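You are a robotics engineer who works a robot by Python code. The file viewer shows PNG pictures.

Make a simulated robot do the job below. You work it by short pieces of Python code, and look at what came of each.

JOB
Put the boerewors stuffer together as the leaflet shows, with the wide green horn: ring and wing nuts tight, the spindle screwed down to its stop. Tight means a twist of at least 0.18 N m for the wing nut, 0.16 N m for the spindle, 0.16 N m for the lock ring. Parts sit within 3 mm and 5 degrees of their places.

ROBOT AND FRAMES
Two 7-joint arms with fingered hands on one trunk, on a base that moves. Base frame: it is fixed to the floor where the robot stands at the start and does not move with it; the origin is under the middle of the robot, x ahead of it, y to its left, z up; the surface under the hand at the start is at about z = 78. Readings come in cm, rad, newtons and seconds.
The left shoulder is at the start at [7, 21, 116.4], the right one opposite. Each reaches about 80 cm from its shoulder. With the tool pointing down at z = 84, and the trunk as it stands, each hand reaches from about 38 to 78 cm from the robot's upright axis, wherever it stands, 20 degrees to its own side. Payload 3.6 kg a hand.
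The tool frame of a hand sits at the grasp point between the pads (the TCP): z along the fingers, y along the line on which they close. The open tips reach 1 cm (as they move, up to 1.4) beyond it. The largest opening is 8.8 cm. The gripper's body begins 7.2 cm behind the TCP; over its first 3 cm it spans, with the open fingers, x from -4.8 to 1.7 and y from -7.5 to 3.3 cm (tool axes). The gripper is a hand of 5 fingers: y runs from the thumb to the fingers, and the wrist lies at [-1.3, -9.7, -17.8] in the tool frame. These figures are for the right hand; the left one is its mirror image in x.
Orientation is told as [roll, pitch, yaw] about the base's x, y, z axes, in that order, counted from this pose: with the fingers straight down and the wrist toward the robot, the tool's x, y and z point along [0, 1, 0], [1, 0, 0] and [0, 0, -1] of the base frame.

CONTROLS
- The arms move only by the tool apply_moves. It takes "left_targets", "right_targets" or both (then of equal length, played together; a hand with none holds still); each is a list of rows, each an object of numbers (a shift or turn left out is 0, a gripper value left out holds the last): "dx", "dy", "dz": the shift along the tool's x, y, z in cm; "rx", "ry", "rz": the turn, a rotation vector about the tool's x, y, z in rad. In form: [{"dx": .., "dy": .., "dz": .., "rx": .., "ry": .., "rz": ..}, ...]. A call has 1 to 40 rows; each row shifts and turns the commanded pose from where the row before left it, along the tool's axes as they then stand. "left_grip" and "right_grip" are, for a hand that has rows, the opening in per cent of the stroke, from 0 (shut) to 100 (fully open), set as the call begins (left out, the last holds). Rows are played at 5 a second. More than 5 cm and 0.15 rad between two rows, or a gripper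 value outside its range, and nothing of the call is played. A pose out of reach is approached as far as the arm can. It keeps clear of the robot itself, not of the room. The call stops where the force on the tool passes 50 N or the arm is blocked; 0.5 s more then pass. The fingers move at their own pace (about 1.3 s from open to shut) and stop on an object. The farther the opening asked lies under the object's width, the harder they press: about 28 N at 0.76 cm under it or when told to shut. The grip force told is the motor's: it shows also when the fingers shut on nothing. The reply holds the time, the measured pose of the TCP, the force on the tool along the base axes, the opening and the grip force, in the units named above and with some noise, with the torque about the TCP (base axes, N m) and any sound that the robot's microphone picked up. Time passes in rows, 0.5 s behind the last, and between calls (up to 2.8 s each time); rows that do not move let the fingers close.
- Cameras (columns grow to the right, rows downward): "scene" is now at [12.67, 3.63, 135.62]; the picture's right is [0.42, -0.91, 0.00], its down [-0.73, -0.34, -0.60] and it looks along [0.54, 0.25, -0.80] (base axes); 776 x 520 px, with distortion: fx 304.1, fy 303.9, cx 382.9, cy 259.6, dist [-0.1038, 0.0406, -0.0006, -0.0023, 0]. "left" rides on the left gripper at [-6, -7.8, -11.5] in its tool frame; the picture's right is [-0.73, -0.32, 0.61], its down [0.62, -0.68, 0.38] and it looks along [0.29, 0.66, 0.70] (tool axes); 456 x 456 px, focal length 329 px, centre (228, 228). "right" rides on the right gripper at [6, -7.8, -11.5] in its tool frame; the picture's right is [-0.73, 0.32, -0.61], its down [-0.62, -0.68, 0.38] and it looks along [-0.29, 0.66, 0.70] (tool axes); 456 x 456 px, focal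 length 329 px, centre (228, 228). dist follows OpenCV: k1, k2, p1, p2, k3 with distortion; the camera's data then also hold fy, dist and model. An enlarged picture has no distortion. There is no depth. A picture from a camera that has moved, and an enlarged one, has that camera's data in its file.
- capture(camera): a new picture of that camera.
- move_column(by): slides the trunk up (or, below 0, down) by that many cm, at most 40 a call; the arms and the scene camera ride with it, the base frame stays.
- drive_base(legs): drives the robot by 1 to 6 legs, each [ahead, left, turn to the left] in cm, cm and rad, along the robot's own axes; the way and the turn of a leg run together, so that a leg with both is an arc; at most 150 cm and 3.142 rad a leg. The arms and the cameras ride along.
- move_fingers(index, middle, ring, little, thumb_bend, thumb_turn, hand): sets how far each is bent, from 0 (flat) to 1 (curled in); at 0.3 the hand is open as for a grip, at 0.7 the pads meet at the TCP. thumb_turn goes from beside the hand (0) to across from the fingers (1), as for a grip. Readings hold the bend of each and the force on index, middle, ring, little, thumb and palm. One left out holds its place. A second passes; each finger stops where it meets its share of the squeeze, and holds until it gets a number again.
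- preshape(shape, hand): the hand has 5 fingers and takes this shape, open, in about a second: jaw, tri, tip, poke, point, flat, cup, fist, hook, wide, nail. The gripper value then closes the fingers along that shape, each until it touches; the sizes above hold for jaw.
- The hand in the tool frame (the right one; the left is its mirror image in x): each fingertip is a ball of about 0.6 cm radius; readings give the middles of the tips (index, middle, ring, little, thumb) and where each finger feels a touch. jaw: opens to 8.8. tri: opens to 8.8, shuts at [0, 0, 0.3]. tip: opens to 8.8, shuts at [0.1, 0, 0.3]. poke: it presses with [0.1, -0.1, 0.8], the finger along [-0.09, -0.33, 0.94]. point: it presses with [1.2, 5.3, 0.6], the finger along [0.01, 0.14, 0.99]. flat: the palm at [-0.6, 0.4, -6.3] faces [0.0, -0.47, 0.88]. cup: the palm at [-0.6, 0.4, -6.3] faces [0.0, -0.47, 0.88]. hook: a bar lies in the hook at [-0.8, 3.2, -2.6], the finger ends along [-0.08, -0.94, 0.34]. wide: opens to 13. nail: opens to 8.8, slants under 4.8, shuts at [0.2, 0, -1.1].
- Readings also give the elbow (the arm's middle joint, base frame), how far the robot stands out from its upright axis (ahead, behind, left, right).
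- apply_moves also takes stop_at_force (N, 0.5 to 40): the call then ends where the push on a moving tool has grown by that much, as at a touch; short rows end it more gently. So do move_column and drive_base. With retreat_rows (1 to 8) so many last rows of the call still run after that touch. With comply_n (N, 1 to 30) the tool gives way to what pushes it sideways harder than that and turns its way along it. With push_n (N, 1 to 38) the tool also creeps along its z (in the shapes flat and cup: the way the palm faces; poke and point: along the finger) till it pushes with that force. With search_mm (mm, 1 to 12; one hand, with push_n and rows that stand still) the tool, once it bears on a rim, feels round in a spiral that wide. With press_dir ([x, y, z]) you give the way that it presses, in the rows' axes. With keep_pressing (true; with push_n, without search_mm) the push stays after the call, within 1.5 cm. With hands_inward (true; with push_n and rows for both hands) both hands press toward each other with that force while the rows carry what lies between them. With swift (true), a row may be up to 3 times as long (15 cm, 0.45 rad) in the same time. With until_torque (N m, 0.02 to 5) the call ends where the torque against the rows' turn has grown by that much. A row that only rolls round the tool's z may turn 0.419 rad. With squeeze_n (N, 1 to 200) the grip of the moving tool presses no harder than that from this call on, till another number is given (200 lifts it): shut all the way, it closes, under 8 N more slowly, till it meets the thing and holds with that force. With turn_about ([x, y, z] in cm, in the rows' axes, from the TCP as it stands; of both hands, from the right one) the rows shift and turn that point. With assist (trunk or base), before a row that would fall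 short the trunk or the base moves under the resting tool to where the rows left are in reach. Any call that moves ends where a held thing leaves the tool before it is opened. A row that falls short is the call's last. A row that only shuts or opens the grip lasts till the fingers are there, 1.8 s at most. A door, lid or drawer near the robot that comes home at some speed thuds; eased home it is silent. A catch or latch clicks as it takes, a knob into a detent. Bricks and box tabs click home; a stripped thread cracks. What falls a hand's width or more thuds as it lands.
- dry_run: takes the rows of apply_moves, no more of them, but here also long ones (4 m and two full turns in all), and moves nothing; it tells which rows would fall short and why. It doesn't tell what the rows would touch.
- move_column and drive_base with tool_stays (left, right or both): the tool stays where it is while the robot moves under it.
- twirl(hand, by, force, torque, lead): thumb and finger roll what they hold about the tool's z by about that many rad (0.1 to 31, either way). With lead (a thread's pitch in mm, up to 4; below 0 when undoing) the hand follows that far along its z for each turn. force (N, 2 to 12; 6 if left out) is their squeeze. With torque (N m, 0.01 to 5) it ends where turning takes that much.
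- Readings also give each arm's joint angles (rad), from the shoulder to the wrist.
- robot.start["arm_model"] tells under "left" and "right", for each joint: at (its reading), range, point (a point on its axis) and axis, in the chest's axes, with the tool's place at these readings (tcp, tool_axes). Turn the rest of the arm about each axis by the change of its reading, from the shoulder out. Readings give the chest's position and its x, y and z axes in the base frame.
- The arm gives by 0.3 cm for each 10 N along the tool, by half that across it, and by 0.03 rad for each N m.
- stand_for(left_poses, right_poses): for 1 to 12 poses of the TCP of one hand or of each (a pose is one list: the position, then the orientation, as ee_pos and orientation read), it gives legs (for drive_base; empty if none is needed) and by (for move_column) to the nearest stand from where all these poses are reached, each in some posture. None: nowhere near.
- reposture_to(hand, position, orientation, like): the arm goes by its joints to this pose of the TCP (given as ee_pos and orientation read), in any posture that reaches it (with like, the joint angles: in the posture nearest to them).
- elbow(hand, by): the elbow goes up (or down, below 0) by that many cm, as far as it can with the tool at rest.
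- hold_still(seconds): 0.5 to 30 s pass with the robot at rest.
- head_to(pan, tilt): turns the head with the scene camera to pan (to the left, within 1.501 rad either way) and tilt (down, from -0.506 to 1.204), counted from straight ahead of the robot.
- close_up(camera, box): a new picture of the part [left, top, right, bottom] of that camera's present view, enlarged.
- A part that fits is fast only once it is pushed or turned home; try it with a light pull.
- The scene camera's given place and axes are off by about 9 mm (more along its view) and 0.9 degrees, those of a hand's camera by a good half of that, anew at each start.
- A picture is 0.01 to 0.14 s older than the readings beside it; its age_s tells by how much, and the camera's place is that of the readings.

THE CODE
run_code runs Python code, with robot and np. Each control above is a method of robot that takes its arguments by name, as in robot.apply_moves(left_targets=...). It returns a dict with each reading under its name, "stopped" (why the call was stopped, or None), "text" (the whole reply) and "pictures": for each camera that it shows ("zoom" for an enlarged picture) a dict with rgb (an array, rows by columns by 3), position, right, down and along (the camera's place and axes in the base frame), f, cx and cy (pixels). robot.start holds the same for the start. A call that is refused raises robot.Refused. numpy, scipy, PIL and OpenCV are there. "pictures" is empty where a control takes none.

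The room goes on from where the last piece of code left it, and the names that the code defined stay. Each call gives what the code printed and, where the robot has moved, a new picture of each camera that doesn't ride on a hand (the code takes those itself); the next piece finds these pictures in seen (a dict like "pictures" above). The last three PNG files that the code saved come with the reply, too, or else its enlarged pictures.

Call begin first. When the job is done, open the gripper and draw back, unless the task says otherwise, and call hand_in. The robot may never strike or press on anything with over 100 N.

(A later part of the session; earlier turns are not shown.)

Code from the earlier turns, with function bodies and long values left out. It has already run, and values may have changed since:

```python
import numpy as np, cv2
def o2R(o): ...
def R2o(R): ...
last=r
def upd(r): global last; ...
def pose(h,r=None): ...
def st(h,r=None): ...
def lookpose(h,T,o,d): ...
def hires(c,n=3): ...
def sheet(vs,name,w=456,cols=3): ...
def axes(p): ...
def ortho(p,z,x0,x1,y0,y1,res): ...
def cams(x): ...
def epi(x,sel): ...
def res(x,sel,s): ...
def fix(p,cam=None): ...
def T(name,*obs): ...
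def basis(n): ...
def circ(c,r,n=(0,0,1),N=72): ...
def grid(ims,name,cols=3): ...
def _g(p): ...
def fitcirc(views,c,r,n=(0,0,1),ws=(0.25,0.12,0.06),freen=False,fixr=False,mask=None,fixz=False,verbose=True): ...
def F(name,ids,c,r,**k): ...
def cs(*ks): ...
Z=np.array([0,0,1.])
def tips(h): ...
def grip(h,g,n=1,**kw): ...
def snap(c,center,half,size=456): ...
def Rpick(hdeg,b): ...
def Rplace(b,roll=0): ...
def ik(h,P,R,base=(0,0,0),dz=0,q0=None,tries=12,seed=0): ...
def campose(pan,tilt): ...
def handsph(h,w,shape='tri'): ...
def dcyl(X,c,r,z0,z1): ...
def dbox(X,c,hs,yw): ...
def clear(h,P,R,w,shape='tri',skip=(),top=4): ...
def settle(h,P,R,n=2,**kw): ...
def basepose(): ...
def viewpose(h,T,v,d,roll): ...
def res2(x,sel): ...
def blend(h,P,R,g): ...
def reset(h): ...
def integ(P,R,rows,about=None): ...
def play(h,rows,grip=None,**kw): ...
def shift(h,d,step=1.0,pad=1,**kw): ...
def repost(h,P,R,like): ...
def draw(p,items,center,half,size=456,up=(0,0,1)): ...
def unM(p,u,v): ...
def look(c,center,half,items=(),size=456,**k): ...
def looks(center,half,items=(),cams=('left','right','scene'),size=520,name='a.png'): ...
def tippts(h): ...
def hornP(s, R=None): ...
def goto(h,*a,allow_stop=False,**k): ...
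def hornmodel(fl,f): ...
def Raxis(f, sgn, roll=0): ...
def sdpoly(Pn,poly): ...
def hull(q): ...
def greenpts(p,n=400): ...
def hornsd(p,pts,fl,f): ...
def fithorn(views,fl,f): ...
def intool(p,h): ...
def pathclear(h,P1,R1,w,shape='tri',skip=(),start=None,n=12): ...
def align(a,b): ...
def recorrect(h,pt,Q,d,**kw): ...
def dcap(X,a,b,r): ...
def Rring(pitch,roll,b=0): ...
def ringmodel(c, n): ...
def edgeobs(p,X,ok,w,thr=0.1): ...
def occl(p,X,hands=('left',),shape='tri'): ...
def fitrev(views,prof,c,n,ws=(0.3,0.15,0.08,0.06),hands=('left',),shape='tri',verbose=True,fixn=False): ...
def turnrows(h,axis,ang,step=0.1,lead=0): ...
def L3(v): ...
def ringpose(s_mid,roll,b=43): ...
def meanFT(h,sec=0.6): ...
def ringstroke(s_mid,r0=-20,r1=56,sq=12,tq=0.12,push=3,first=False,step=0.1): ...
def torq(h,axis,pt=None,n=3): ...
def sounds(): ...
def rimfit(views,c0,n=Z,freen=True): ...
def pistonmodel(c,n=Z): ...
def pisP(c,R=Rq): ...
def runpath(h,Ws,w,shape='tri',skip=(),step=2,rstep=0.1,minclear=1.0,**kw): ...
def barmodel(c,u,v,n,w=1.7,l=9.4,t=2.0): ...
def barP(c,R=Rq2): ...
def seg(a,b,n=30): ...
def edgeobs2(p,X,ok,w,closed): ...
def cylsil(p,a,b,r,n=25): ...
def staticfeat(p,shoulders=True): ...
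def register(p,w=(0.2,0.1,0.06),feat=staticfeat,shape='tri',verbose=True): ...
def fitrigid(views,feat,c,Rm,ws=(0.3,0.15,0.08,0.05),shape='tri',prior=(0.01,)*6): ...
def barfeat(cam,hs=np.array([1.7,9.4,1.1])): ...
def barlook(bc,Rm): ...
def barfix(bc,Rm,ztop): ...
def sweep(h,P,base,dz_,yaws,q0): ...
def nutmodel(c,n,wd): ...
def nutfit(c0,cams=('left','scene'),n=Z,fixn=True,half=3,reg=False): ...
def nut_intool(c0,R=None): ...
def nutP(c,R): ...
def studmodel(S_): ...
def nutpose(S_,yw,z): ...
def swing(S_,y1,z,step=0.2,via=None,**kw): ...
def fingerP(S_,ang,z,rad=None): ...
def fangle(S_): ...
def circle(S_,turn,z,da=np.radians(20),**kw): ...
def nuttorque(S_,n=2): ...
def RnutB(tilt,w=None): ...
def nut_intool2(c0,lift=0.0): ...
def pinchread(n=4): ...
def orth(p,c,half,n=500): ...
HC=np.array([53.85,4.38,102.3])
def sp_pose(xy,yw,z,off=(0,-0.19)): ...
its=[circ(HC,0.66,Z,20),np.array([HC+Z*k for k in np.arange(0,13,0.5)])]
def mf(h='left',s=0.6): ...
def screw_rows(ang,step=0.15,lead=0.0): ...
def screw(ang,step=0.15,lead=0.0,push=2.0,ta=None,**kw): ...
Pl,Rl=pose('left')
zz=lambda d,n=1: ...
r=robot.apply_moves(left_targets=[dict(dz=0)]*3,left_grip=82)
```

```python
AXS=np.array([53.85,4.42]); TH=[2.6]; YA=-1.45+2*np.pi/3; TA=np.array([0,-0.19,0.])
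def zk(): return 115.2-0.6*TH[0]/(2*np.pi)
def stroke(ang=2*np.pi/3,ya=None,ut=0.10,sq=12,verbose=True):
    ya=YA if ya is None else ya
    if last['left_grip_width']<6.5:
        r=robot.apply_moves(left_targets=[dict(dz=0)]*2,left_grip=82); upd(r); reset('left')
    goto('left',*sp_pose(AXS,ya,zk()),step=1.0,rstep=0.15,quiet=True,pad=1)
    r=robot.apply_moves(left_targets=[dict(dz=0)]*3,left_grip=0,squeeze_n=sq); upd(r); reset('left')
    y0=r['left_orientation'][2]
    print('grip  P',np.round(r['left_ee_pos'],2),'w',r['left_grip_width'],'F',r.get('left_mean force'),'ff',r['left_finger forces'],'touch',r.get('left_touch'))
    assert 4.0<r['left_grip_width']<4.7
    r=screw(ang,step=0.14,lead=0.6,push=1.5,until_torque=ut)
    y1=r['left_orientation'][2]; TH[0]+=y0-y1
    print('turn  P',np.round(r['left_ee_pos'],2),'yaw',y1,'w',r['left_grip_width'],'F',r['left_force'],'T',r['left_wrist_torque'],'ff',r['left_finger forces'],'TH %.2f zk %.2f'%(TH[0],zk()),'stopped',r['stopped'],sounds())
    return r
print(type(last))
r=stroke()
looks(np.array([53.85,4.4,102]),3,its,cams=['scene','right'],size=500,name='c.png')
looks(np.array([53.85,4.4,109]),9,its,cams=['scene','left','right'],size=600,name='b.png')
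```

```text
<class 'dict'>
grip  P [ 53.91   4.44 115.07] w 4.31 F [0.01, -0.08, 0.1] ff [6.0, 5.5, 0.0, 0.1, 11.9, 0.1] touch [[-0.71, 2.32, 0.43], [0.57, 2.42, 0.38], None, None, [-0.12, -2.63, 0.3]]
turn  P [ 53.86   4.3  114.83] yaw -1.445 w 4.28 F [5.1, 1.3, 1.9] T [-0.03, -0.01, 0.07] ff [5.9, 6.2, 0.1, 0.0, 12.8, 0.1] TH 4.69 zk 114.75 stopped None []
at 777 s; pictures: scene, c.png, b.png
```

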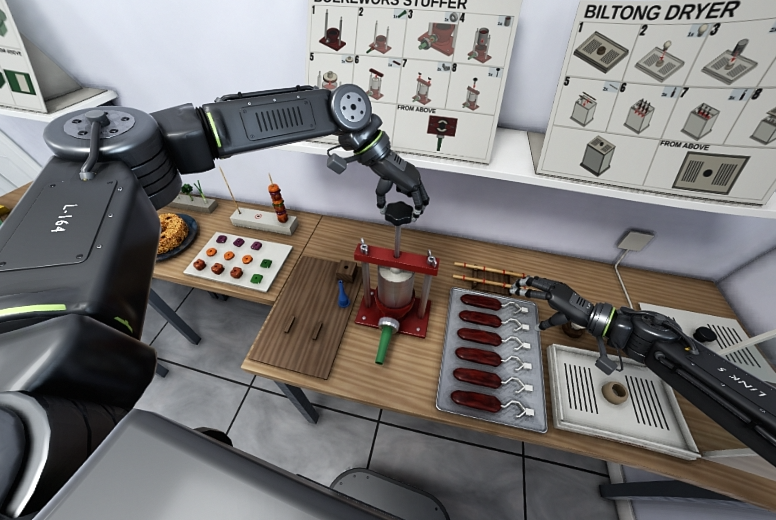

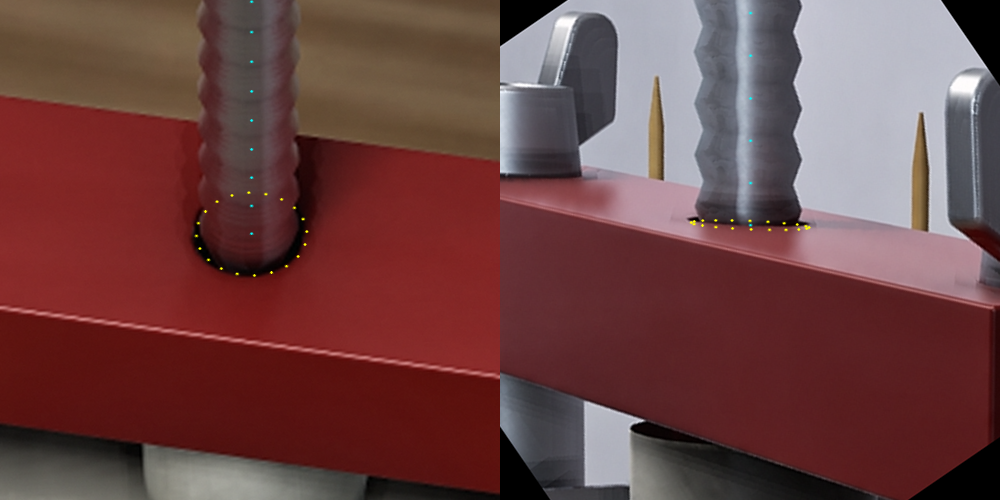

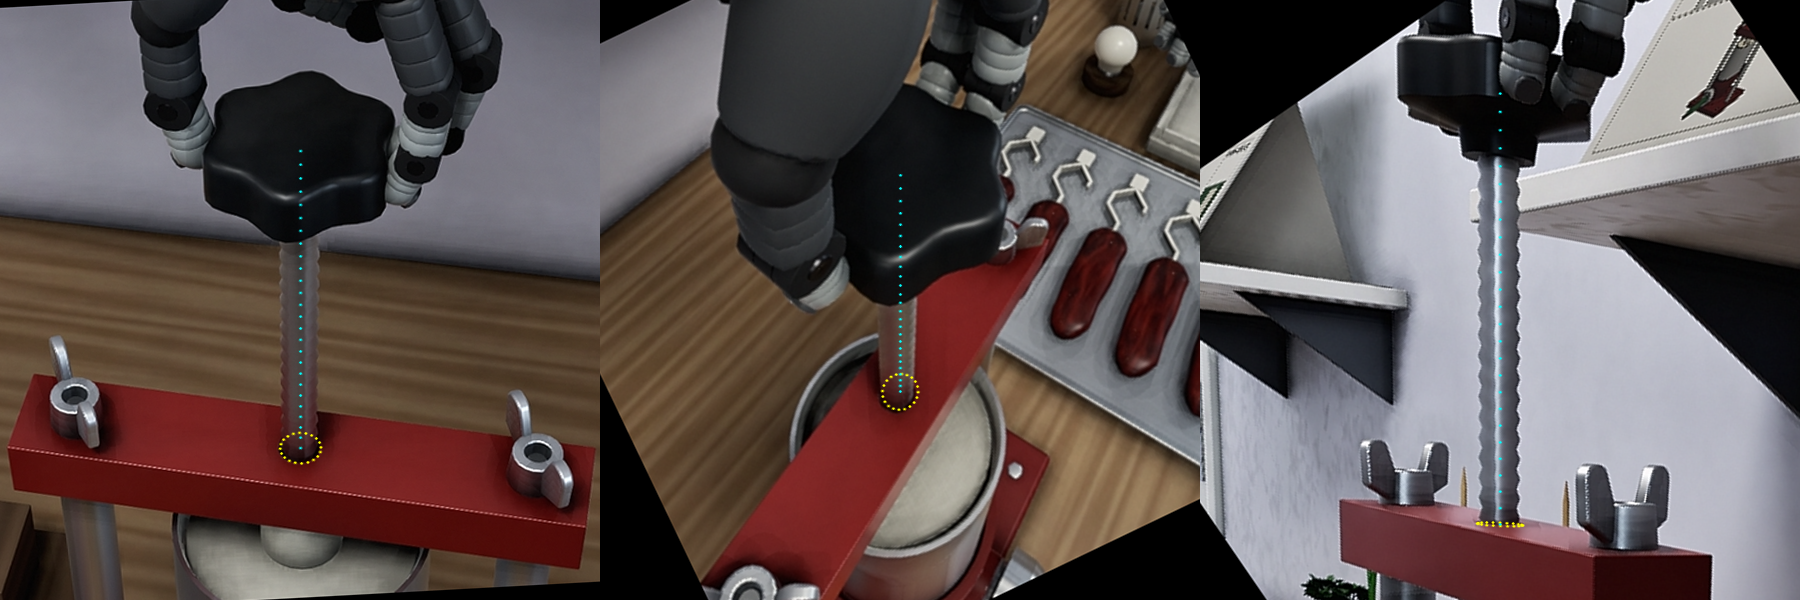

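```python
TA=np.array([-0.05,-0.16,0.])
def sp_pose(xy,yw,z,off=None):
    off=TA if off is None else off
    R_=o2R([0,0,yw]); P_=np.array([xy[0],xy[1],z])-R_@np.array([off[0],off[1],0]); return P_,R_
for k in range(4):
    r=stroke()
    if r['stopped']: break
def chk():
    zt=zk()+0.85
    it=[circ(HC,0.66,Z,20),circ(np.array([HC[0],HC[1],zt]),2.76,Z,40)]
    looks(np.array([53.85,4.4,108]),10,it,cams=['scene','left','right'],size=600,name='b.png')
chk()
```

```text
grip  P [ 54.     4.6  114.78] w 4.28 F [0.24, 0.31, -0.02] ff [5.5, 6.5, 0.1, 0.0, 10.9, 0.1] touch [[-0.62, 2.35, 0.42], [0.68, 2.33, 0.36], None, None, [0.0, -2.68, 0.31]]
turn  P [ 53.87   4.23 114.52] yaw -1.452 w 4.25 F [1.1, -0.6, 1.5] T [-0.03, 0.0, 0.02] ff [5.5, 7.3, 0.0, 0.1, 11.8, 0.0] TH 6.79 zk 114.55 stopped None []
grip  P [ 53.87   4.62 114.49] w 4.4 F [0.27, 0.3, 0.1] ff [5.4, 6.4, 0.0, 0.0, 11.3, 0.0] touch [[-0.53, 2.47, 0.42], [0.71, 2.43, 0.37], None, None, [-0.06, -2.48, 0.37]]
turn  P [ 53.94   4.3  114.44] yaw -1.449 w 4.34 F [4.2, 2.4, 1.3] T [0.05, -0.03, 0.01] ff [4.6, 6.6, 0.0, 0.0, 12.3, 0.0] TH 8.88 zk 114.35 stopped None []
grip  P [ 53.89   4.4  114.31] w 4.42 F [0.1, 0.13, 0.07] ff [5.6, 6.4, 0.0, 0.0, 11.5, 0.0] touch [[-0.72, 2.41, 0.42], [0.69, 2.39, 0.36], None, None, [0.0, -2.61, 0.3]]
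turn  P [ 53.97   4.26 114.09] yaw -1.447 w 4.39 F [1.0, 2.1, 0.8] T [0.0, 0.02, 0.04] ff [4.9, 5.8, 0.0, 0.1, 12.5, 0.0] TH 10.97 zk 114.15 stopped None []
grip  P [ 53.94   4.59 114.13] w 4.38 F [0.01, -0.02, 0.09] ff [5.5, 6.5, 0.0, 0.1, 11.7, 0.1] touch [[-0.63, 2.5, 0.43], [0.64, 2.34, 0.33], None, None, [-0.02, -2.58, 0.28]]
turn  P [ 53.88   4.35 114.  ] yaw -1.448 w 4.32 F [3.3, 1.4, 1.4] T [-0.03, 0.02, 0.01] ff [4.9, 7.0, 0.0, 0.0, 12.2, 0.1] TH 13.05 zk 113.95 stopped None []
at 823 s; pictures: scene, b.png
```

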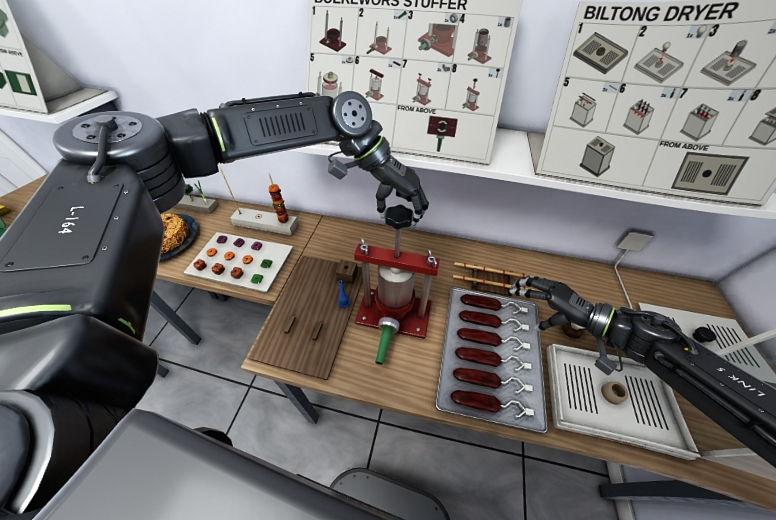

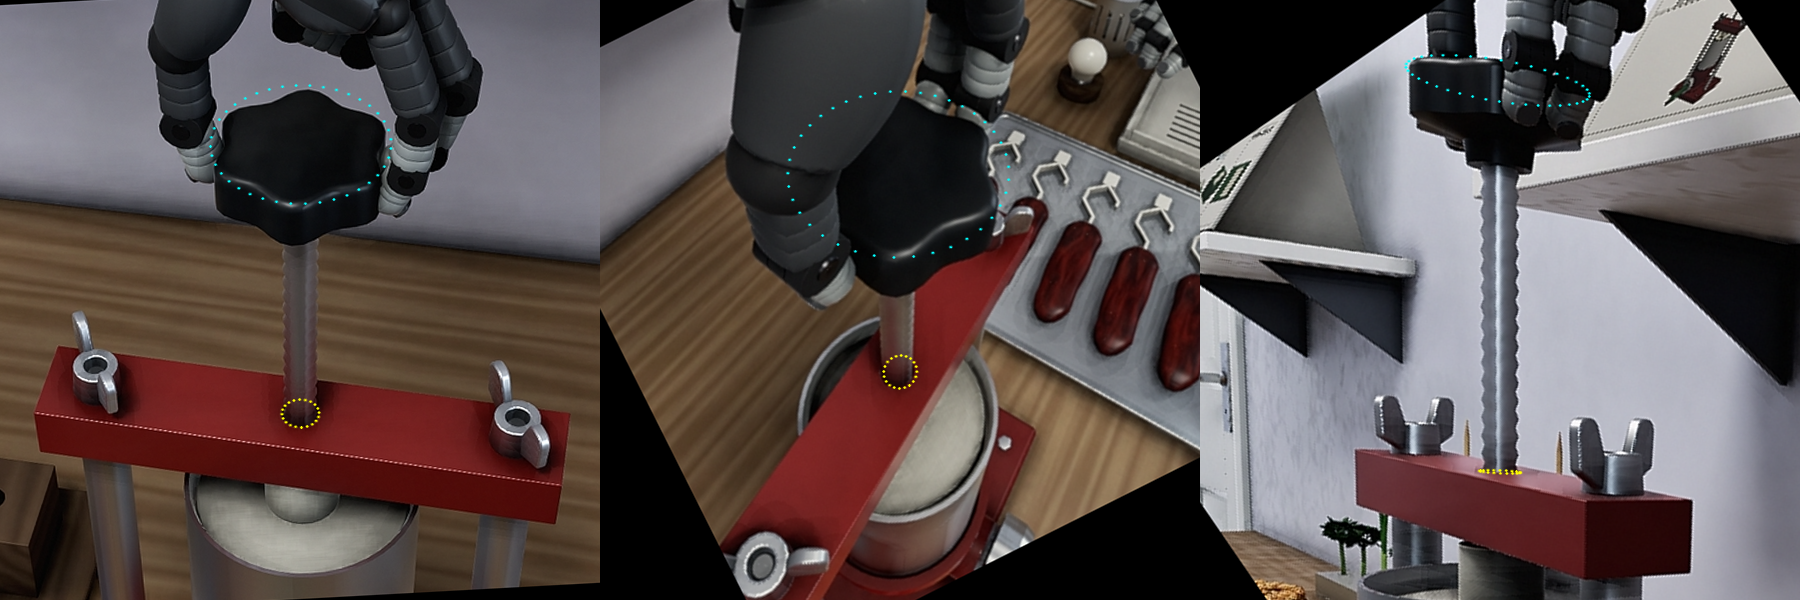

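```python
for k in range(5):
    r=stroke()
    if r['stopped']: break
chk()
looks(np.array([53.85,4.4,100]),4,[],cams=['scene','right'],size=500,name='c.png')
```

```text
grip  P [ 54.03   4.65 113.97] w 4.31 F [0.05, 0.07, 0.16] ff [6.0, 6.3, 0.0, 0.0, 11.5, 0.1] touch [[-0.67, 2.48, 0.33], [0.56, 2.48, 0.37], None, None, [-0.05, -2.56, 0.29]]
turn  P [ 53.79   4.27 113.69] yaw -1.453 w 4.27 F [2.3, 1.0, 0.8] T [-0.04, 0.02, 0.03] ff [5.4, 7.3, 0.1, 0.1, 11.6, 0.0] TH 15.15 zk 113.75 stopped None []
grip  P [ 53.87   4.58 113.84] w 4.33 F [0.11, 0.2, -0.02] ff [6.0, 6.1, 0.1, 0.0, 11.2, 0.0] touch [[-0.75, 2.26, 0.36], [0.77, 2.37, 0.25], None, None, [0.03, -2.75, 0.33]]
turn  P [ 53.95   4.21 113.62] yaw -1.45 w 4.31 F [2.3, -1.3, 1.3] T [-0.05, 0.0, 0.05] ff [5.1, 6.9, 0.1, 0.0, 11.0, 0.0] TH 17.23 zk 113.55 stopped None []
grip  P [ 53.96   4.59 113.65] w 4.34 F [-0.22, 0.0, 0.14] ff [5.2, 6.4, 0.1, 0.1, 12.1, 0.0] touch [[-0.57, 2.36, 0.43], [0.56, 2.21, 0.35], None, None, [0.01, -2.57, 0.33]]
turn  P [ 53.81   4.39 113.44] yaw -1.451 w 4.28 F [2.7, 0.6, 1.4] T [0.03, -0.01, 0.03] ff [5.2, 7.7, 0.0, 0.0, 12.0, 0.0] TH 19.33 zk 113.35 stopped None []
grip  P [ 53.93   4.38 113.32] w 4.37 F [0.01, 0.04, -0.01] ff [5.4, 6.4, 0.0, 0.1, 11.9, 0.0] touch [[-0.68, 2.41, 0.4], [0.64, 2.43, 0.33], None, None, [-0.02, -2.61, 0.39]]
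turn  P [ 53.95   4.2  113.11] yaw -1.45 w 4.27 F [-2.4, 3.1, 1.8] T [0.05, 0.01, 0.06] ff [4.8, 5.4, 0.0, 0.0, 12.9, 0.0] TH 21.42 zk 113.15 stopped None []
grip  P [ 54.11   4.67 113.13] w 4.43 F [0.49, 0.35, -0.1] ff [5.9, 6.7, 0.0, 0.0, 10.9, 0.1] touch [[-0.7, 2.15, 0.38], [0.68, 2.09, 0.36], None, None, [0.03, -2.8, 0.34]]
turn  P [ 54.01   4.18 112.89] yaw -1.446 w 4.37 F [-1.1, -4.9, 0.3] T [-0.02, -0.01, 0.03] ff [6.6, 8.3, 0.0, 0.0, 9.7, 0.1] TH 23.51 zk 112.96 stopped None []
at 879 s; pictures: scene, b.png, c.png
```

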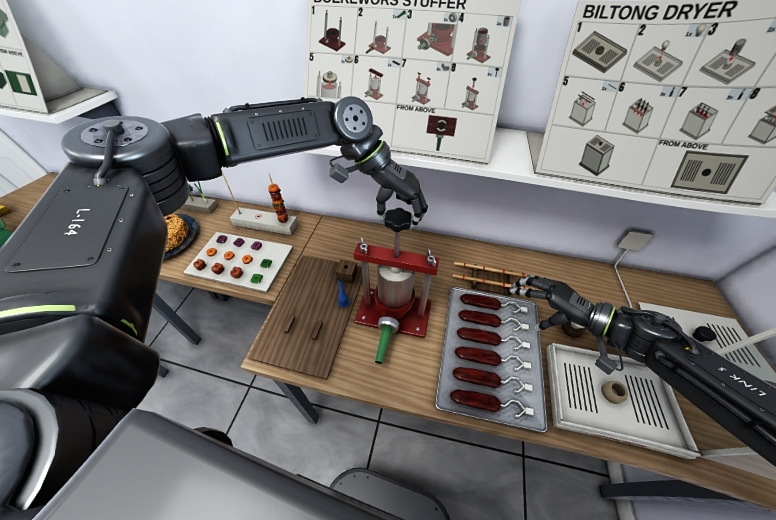

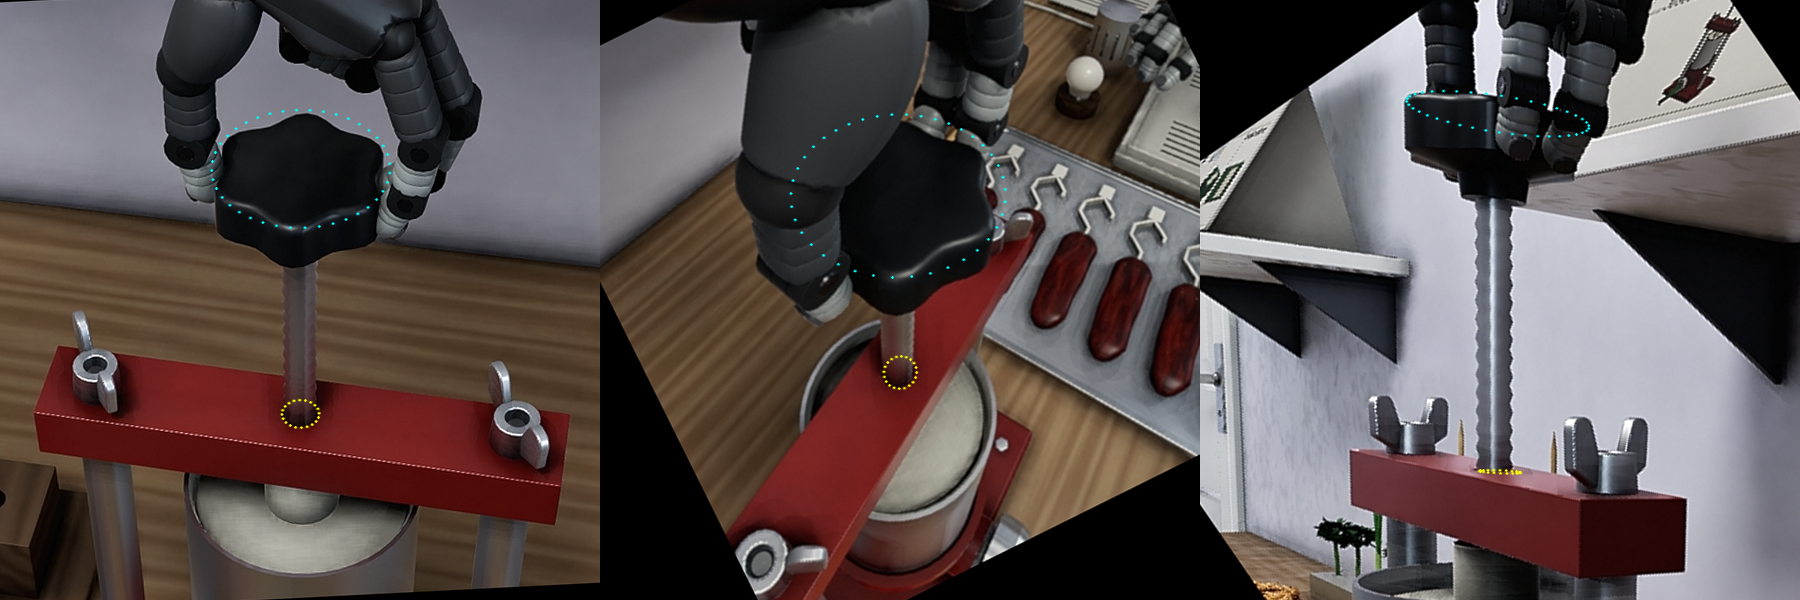

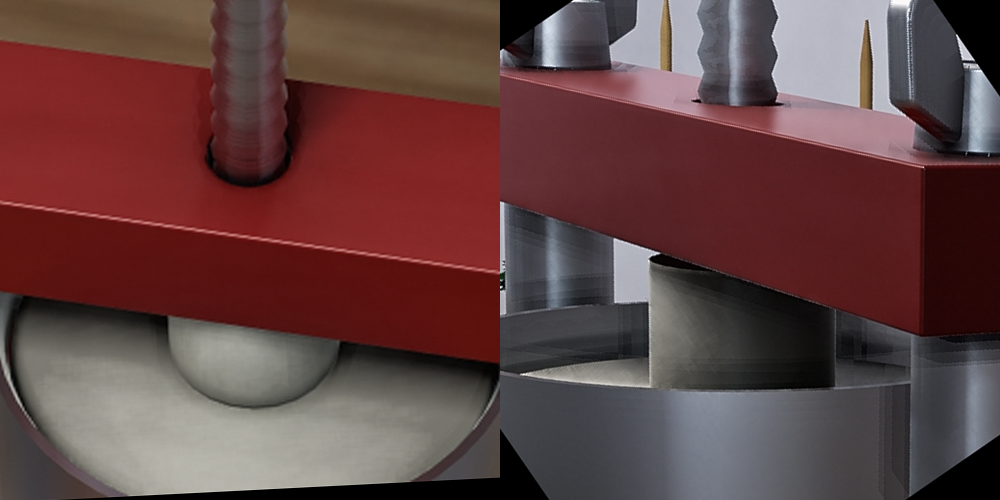

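```python
for k in range(4):
    r=stroke()
    if r['stopped']: break
chk()
looks(np.array([53.85,4.4,100]),4,[],cams=['scene','right'],size=500,name='c.png')
```

```text
grip  P [ 53.87   4.66 113.03] w 4.28 F [0.4, 0.28, 0.04] ff [5.9, 6.8, 0.0, 0.1, 11.0, 0.0] touch [[-0.68, 2.39, 0.4], [0.83, 2.22, 0.32], None, None, [0.03, -2.79, 0.27]]
turn  P [ 54.01   4.34 112.77] yaw -1.449 w 4.26 F [4.8, -1.2, 3.0] T [-0.03, -0.01, 0.02] ff [5.7, 8.0, 0.0, 0.1, 10.7, 0.1] TH 25.60 zk 112.76 stopped None []
grip  P [ 53.52   4.6  112.51] w 4.4 F [-0.06, 0.42, -0.12] ff [6.0, 5.4, 0.0, 0.0, 11.0, 0.1] touch [[-0.7, 2.69, 0.38], [0.62, 2.51, 0.31], None, None, [0.0, -2.41, 0.25]]
turn  P [ 54.04   4.58 112.29] yaw -1.442 w 4.35 F [10.1, 3.9, 0.7] T [0.03, -0.02, 0.0] ff [4.5, 6.8, 0.1, 0.0, 12.9, 0.0] TH 27.69 zk 112.56 stopped None []
grip  P [ 53.2    4.36 112.52] w 4.6 F [0.07, 0.21, -0.03] ff [4.6, 5.7, 0.1, 0.1, 10.7, 0.1] touch [[-0.64, 3.13, 0.4], [0.61, 2.92, 0.39], None, None, [-0.03, -2.01, 0.29]]
turn  P [ 53.48   4.45 112.56] yaw 0.226 w 4.48 F [-0.9, 3.7, 1.3] T [0.03, -0.01, 0.04] ff [4.4, 6.6, 0.1, 0.0, 10.7, 0.1] TH 28.10 zk 112.52 stopped stopped in row 5 (left hand): the torque grew by the amount asked; the commanded pose is now the measured one []
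at 913 s; pictures: scene, b.png, c.png
```

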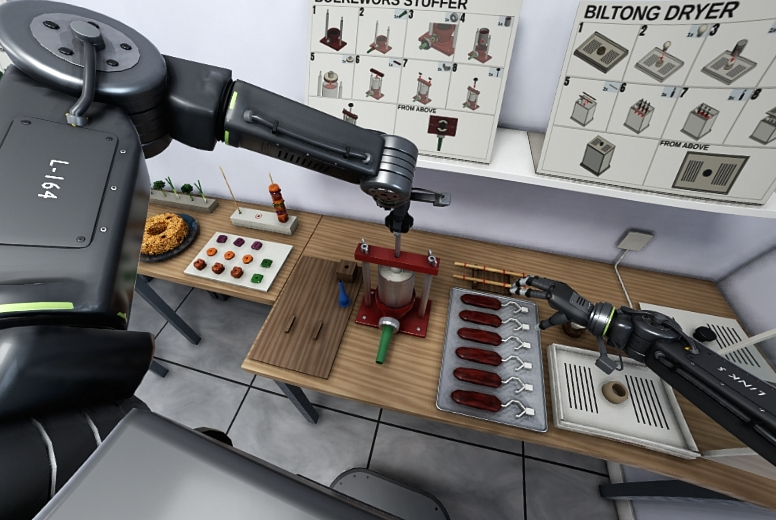

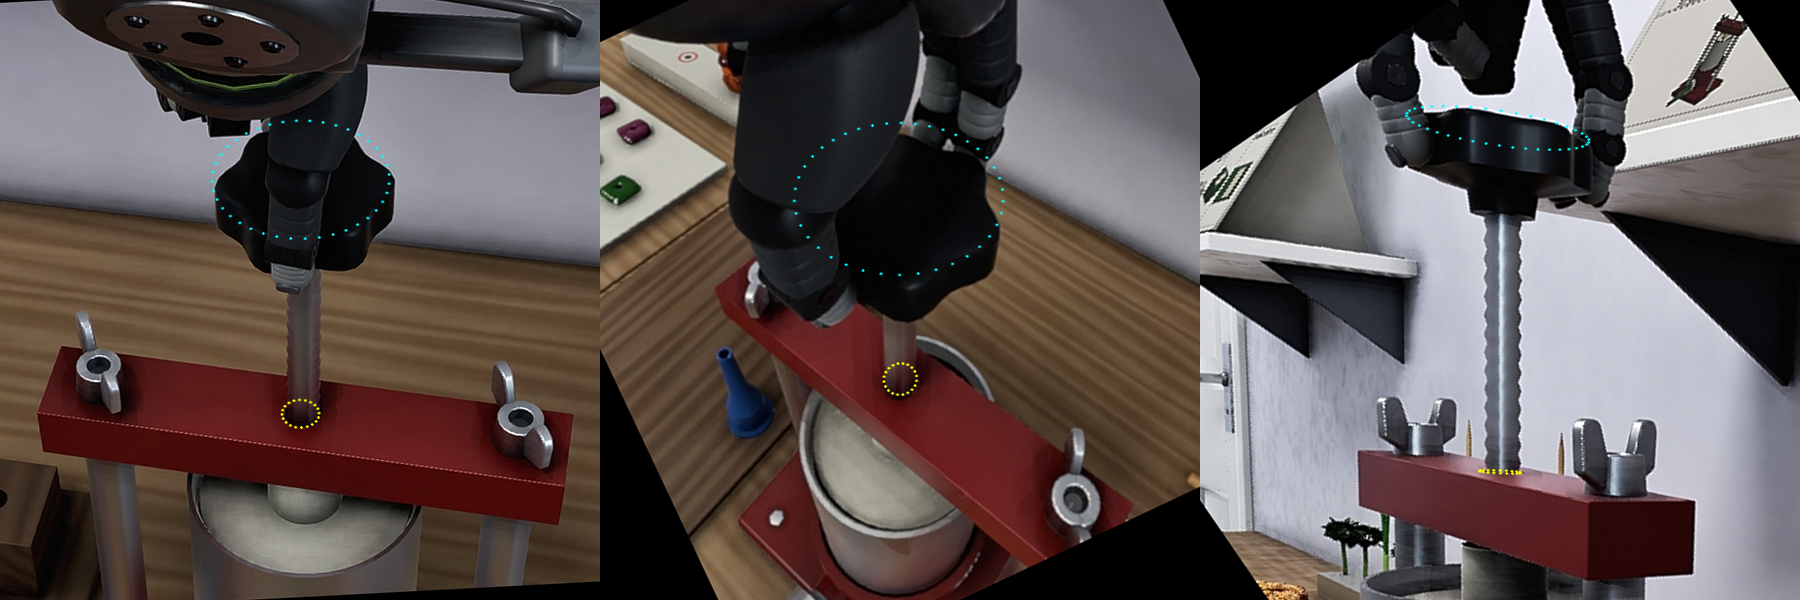

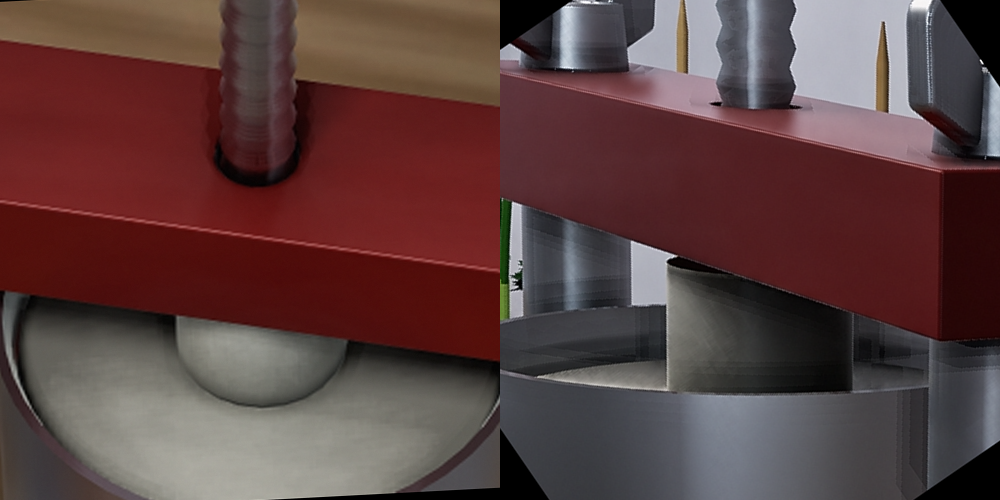

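```python
def settle(n=1):
    r=robot.hold_still(seconds=0.6); upd(r); reset('left'); return r
def regrip(ya,sq=12,dz=0.0):
    if last['left_grip_width']<6.5:
        r=robot.apply_moves(left_targets=[dict(dz=0)]*2,left_grip=82); upd(r); settle()
    Pt,Rt=sp_pose(AXS,ya,zk()+dz)
    goto('left',Pt,Rt,step=1.0,rstep=0.15,quiet=True,pad=1)
    for i in range(2):
        r=settle(); e=Pt-np.array(r['left_ee_pos'])
        if np.linalg.norm(e[:2])<0.16 and abs(e[2])<0.2: break
        goto('left',np.array(r['left_ee_pos'])+0.8*e,Rt,step=1.0,rstep=0.15,quiet=True,pad=1)
    r=robot.apply_moves(left_targets=[dict(dz=0)]*3,left_grip=0,squeeze_n=sq); upd(r); reset('left')
    print('grip  P',np.round(r['left_ee_pos'],2),'tgt',np.round(Pt,2),'w',r['left_grip_width'],'F',r.get('left_mean force'),'ff',r['left_finger forces'],'touch',r.get('left_touch'))
    return r
r=robot.apply_moves(left_targets=[dict(dz=0)]*2,left_grip=82); upd(r); st('left'); settle(); st('left')
r=regrip(0.226)
chk()
looks(np.array([53.85,4.4,100]),4,[],cams=['scene','right'],size=500,name='c.png')
```

```text
left: P=[ 53.46   4.44 112.57] o=[0.018, 0.012, 0.236] F=[0.5, 0.9, 0.2] T=[-0.01, -0.02, -0.02] w=7.42 gf=0.1 ff=[0.0, 0.0, 0.1, 0.0, 0.1, 0.0] q=[ 2.    0.57 -2.2   1.88  1.12 -1.1   1.69] elbow=[29.39, 26.12, 142.79] t=914.9 stopped=None ["left joints allow a turn about the tool's z of: [2.269, -1.222]"] {'left_mean force': [0.29, 0.67, 0.14]}
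left: P=[ 53.46   4.44 112.57] o=[0.018, 0.012, 0.236] F=[0.0, 0.3, -0.3] T=[-0.01, -0.01, -0.03] w=7.42 gf=0.1 ff=[0.0, 0.0, 0.0, 0.1, 0.0, 0.1] q=[ 2.    0.57 -2.2   1.88  1.12 -1.1   1.69] elbow=[29.39, 26.12, 142.79] t=915.5 stopped=None  {'left_mean force': [0.06, 0.09, 0.35]}
grip  P [ 53.95   4.53 112.34] tgt [ 53.99   4.5  112.52] w 4.36 F [0.41, 0.27, 0.08] ff [5.2, 6.7, 0.0, 0.0, 11.3, 0.1] touch [[-0.63, 2.37, 0.37], [0.73, 2.46, 0.48], None, None, [-0.03, -2.59, 0.29]]
at 919 s; pictures: scene, b.png, c.png
```

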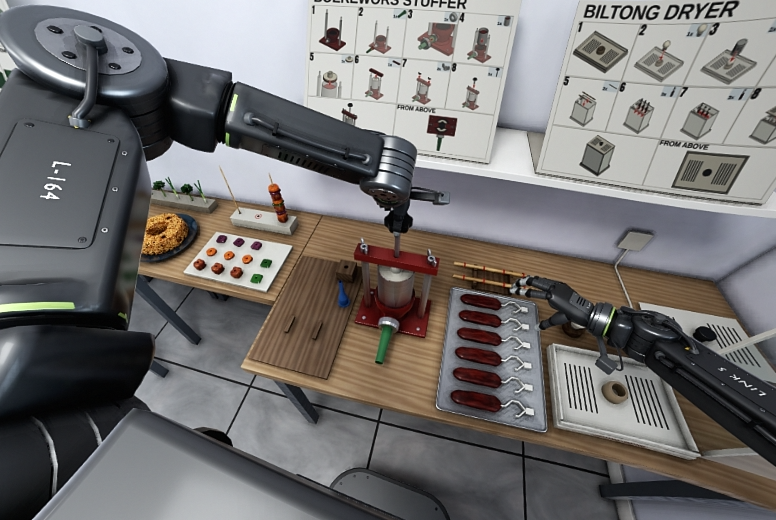

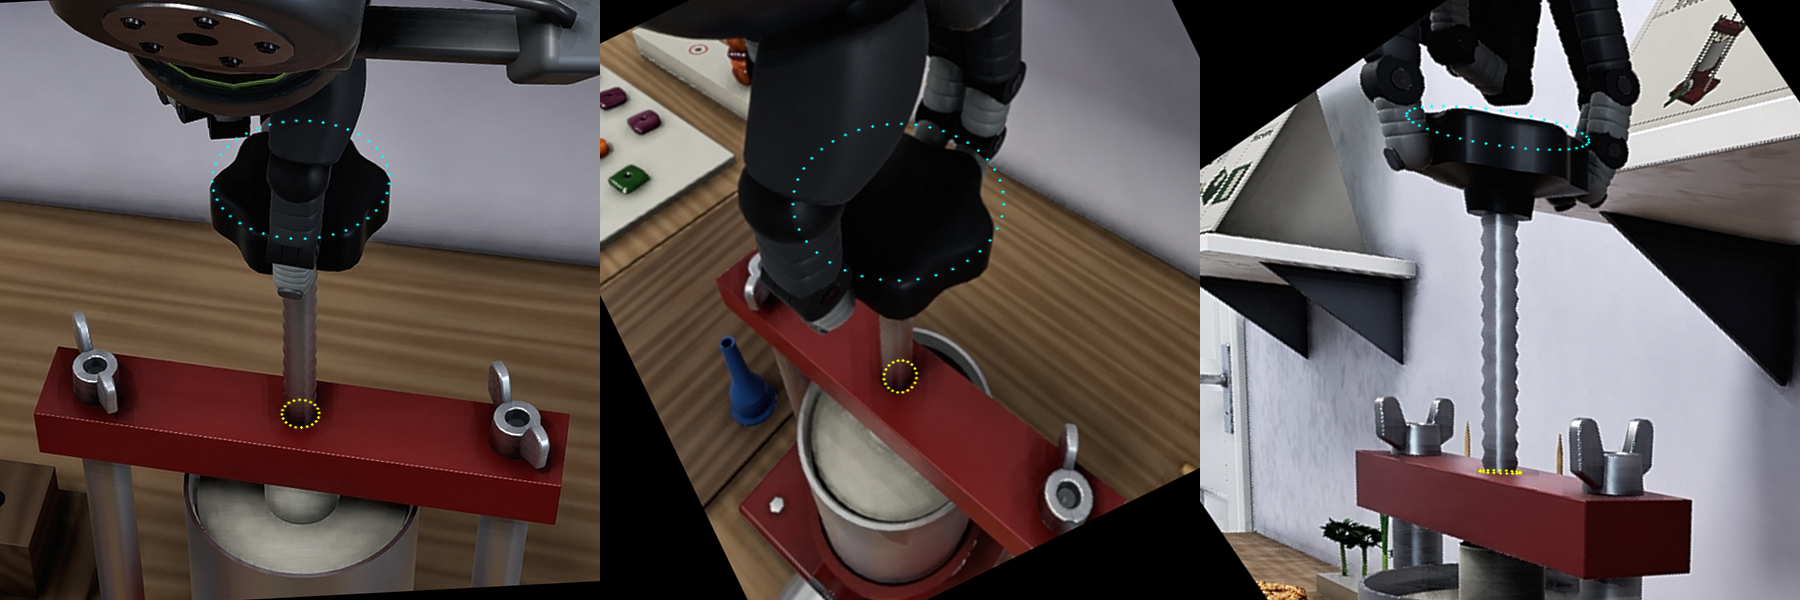

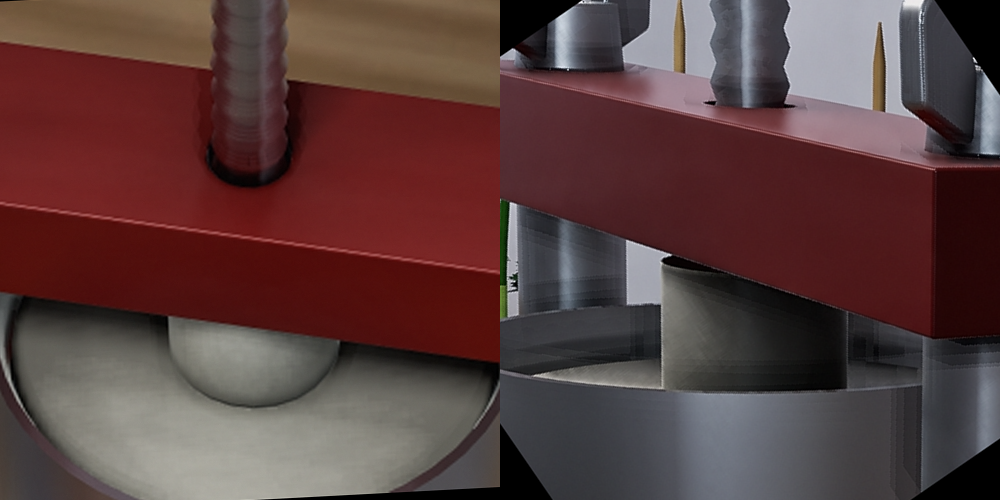

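```python
def turn(ang,step=0.14,ut=0.10,push=1.5,lead=0.6):
    y0=last['left_orientation'][2]
    kw={} if ut is None else dict(until_torque=ut)
    r=screw(ang,step=step,lead=lead,push=push,**kw)
    y1=r['left_orientation'][2]; TH[0]+=y0-y1
    print('turn  P',np.round(r['left_ee_pos'],2),'yaw',y1,'w',r['left_grip_width'],'F',r['left_force'],'T',r['left_wrist_torque'],'ff',r['left_finger forces'],'TH %.2f zk %.2f'%(TH[0],zk()),'stopped',r['stopped'],sounds())
    return r
r=turn(0.5,step=0.06)
print(torq('left',-Z,np.array([AXS[0],AXS[1],zk()])))
if not r['stopped']:
    r=turn(last['left_orientation'][2]+1.45,step=0.1)
    print(torq('left',-Z,np.array([AXS[0],AXS[1],zk()])))
```

```text
turn  P [ 53.94   4.6  112.34] yaw 0.146 w 4.37 F [0.5, 0.6, 0.1] T [0.01, 0.02, 0.12] ff [5.3, 7.4, 0.0, 0.1, 12.4, 0.0] TH 28.17 zk 112.51 stopped stopped in row 4 (left hand): the torque grew by the amount asked; the commanded pose is now the measured one []
(0.2070126666666667, [np.float64(0.17064600000000002), np.float64(0.20042200000000002), np.float64(0.24997)])
at 922 s; pictures: scene
```

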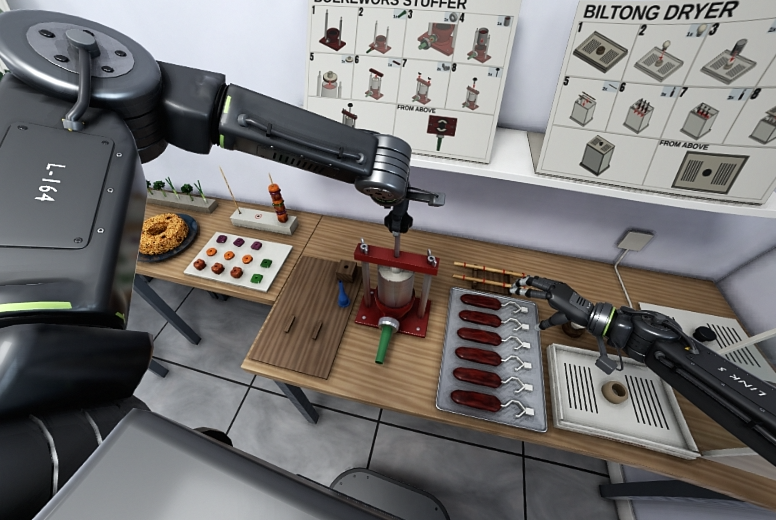

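```python
print(torq('left',-Z,np.array([AXS[0],AXS[1],zk()]),n=5)); st('left'); print(sounds())
from PIL import Image
a=robot.close_up(camera='scene',box=[325,95,375,145])['pictures']['zoom']['rgb']
b=robot.close_up(camera='scene',box=[445,68,495,118])['pictures']['zoom']['rgb']
print(a.shape,b.shape)
Image.fromarray(np.hstack([a,b]).astype(np.uint8)).save('c.png')
chk()
```

```text
(0.240931, [np.float64(0.23862), np.float64(0.25881000000000004), np.float64(0.238683), np.float64(0.239528), np.float64(0.229014)])
left: P=[ 53.92   4.37 112.31] o=[0.006, 0.001, 0.15] F=[0.1, -1.0, 1.4] T=[-0.01, 0.02, 0.23] w=4.34 gf=12.2 ff=[4.4, 7.5, 0.1, 0.0, 11.2, 0.0] q=[ 1.99  0.61 -2.19  1.88  1.08 -1.04  1.61] elbow=[29.3, 26.7, 142.05] t=924.3 stopped=None  {'left_mean force': [0.17, -1.53, 1.17], 'left_touch': [[-0.58, 2.46, 0.43], [0.75, 2.45, 0.44], None, None, [0.09, -2.63, 0.3]]}
[]
(519, 776, 3) (519, 776, 3)
at 924 s; pictures: scene, c.png, b.png
```

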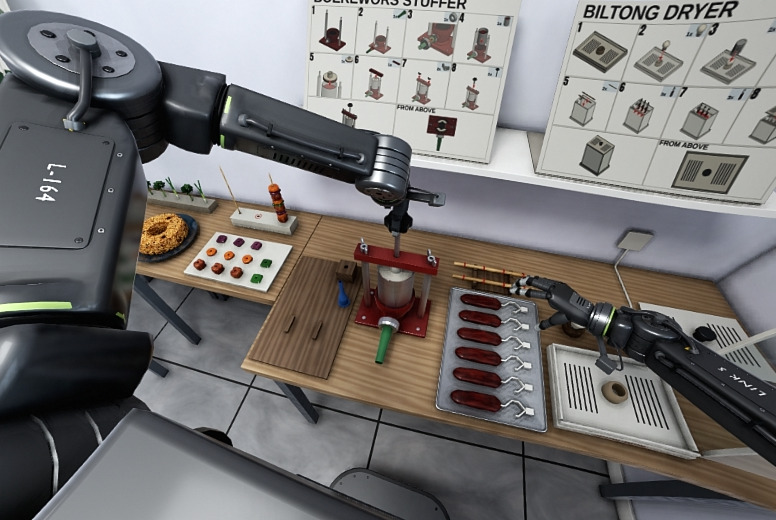

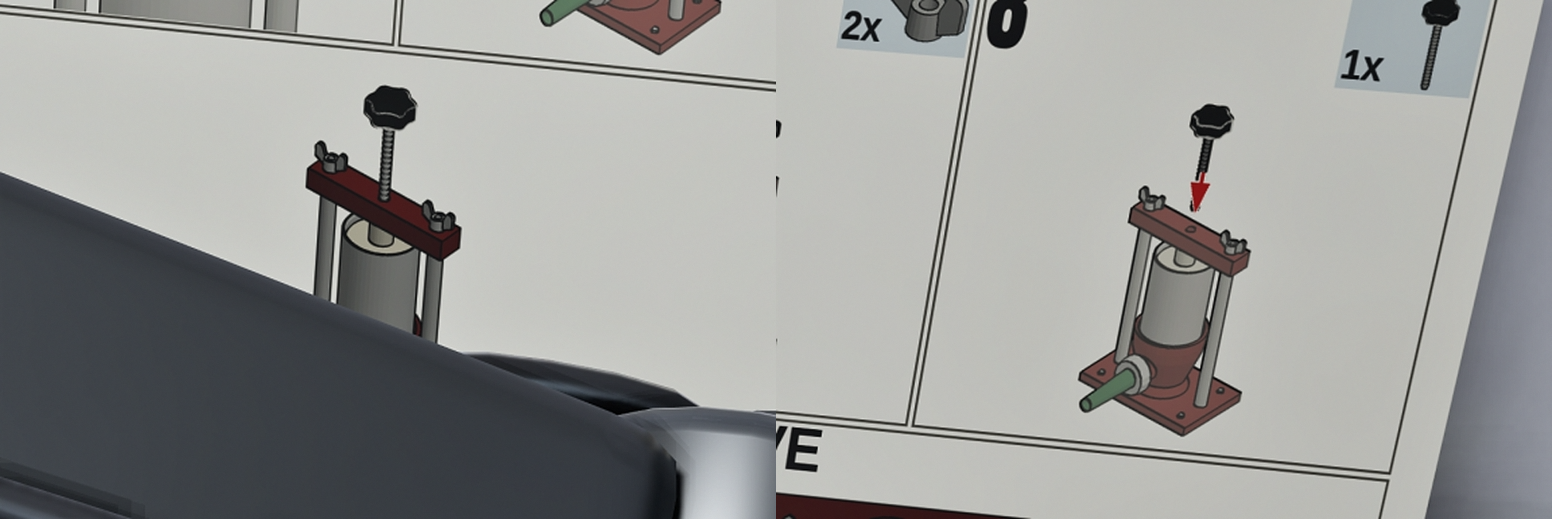

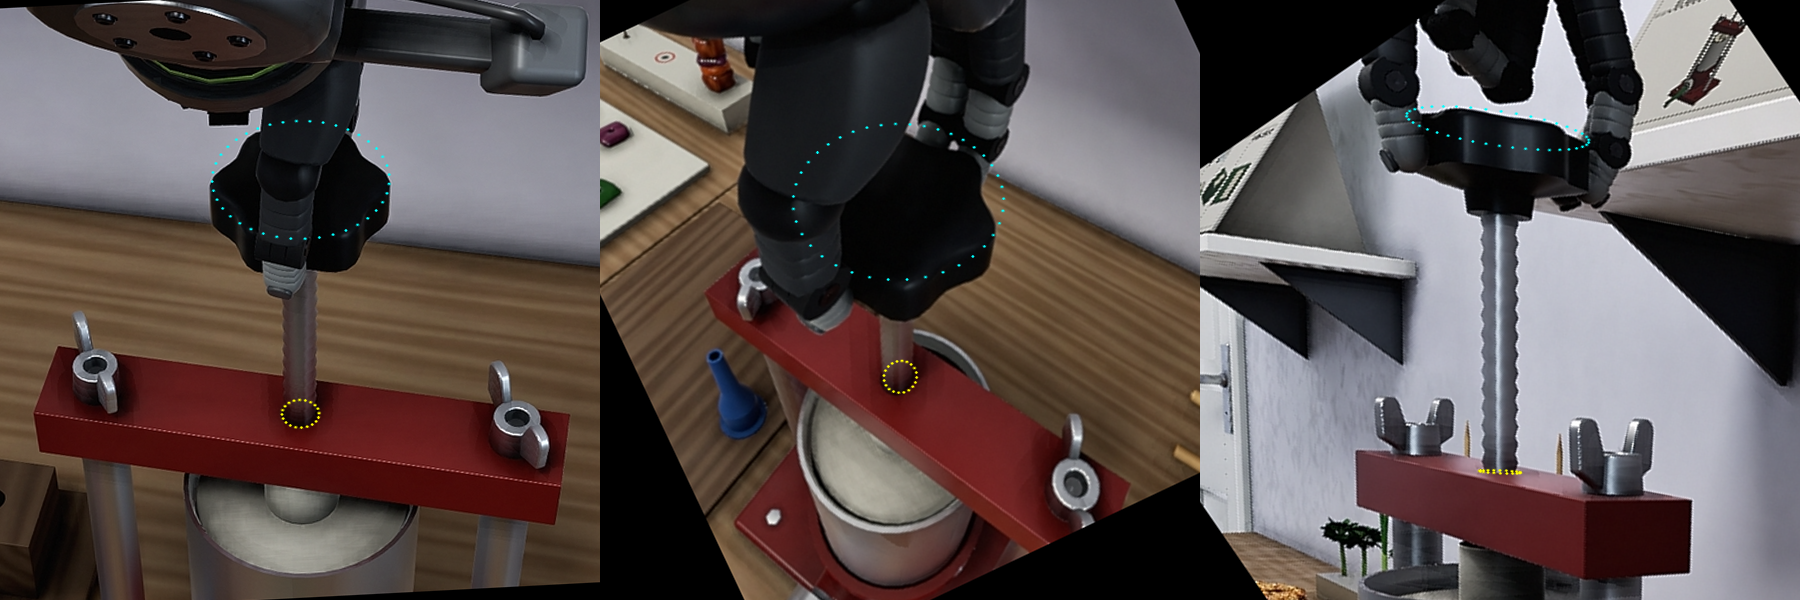

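```python
rows,ax=screw_rows(0.015,step=0.008)
r=robot.apply_moves(left_targets=rows+[dict(dz=0)]*2,turn_about=[float(x) for x in TA]); upd(r); reset('left'); st('left')
print(torq('left',-Z,np.array([AXS[0],AXS[1],zk()]),n=5)); print(sounds())
```

```text
left: P=[ 53.92   4.37 112.3 ] o=[0.008, 0.002, 0.131] F=[0.9, -1.4, 1.7] T=[0.03, -0.01, 0.25] w=4.34 gf=12.0 ff=[4.6, 7.6, 0.0, 0.0, 11.2, 0.0] q=[ 1.99  0.61 -2.19  1.88  1.08 -1.03  1.59] elbow=[29.47, 26.93, 141.86] t=925.2 stopped=None ["left joints allow a turn about the tool's z of: [0.698, -1.396]"] {'left_mean force': [0.38, -1.49, 1.25], 'left_touch': [[-0.66, 2.41, 0.49], [0.62, 2.44, 0.46], None, None, [0.15, -2.59, 0.33]]}
(0.2331722, [np.float64(0.229387), np.float64(0.23904799999999998), np.float64(0.249002), np.float64(0.249456), np.float64(0.198968)])
[]
at 928 s; pictures: scene
```

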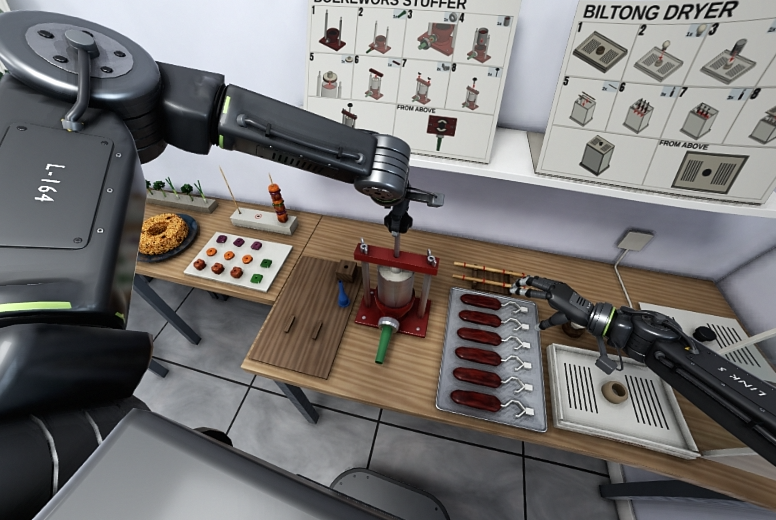

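```python
kc=np.array([53.85,4.4,112.5])
looks(kc,4,[],cams=['scene','right'],size=600,name='b.png')
rows,ax=screw_rows(0.04,step=0.01)
r=robot.apply_moves(left_targets=rows+[dict(dz=0)]*2,turn_about=[float(x) for x in TA]); upd(r); reset('left'); st('left')
print(torq('left',-Z,np.array([AXS[0],AXS[1],zk()]),n=4)); print(sounds())
looks(kc,4,[],cams=['scene','right'],size=600,name='c.png')
```

```text
left: P=[ 53.93   4.41 112.3 ] o=[0.001, 0.001, 0.09] F=[0.6, -0.5, 1.4] T=[0.03, 0.04, 0.27] w=4.35 gf=12.0 ff=[4.9, 7.3, 0.0, 0.1, 11.2, 0.0] q=[ 1.99  0.63 -2.19  1.88  1.08 -1.    1.55] elbow=[29.09, 27.22, 141.77] t=929.0 stopped=None ["left joints allow a turn about the tool's z of: [0.698, -1.396]"] {'left_mean force': [0.11, -0.49, 1.35], 'left_touch': [[-0.61, 2.37, 0.37], [0.73, 2.33, 0.51], None, None, [0.08, -2.58, 0.32]]}
(0.249752, [np.float64(0.239778), np.float64(0.24001699999999998), np.float64(0.269729), np.float64(0.249484)])
[]
at 931 s; pictures: scene, b.png, c.png
```

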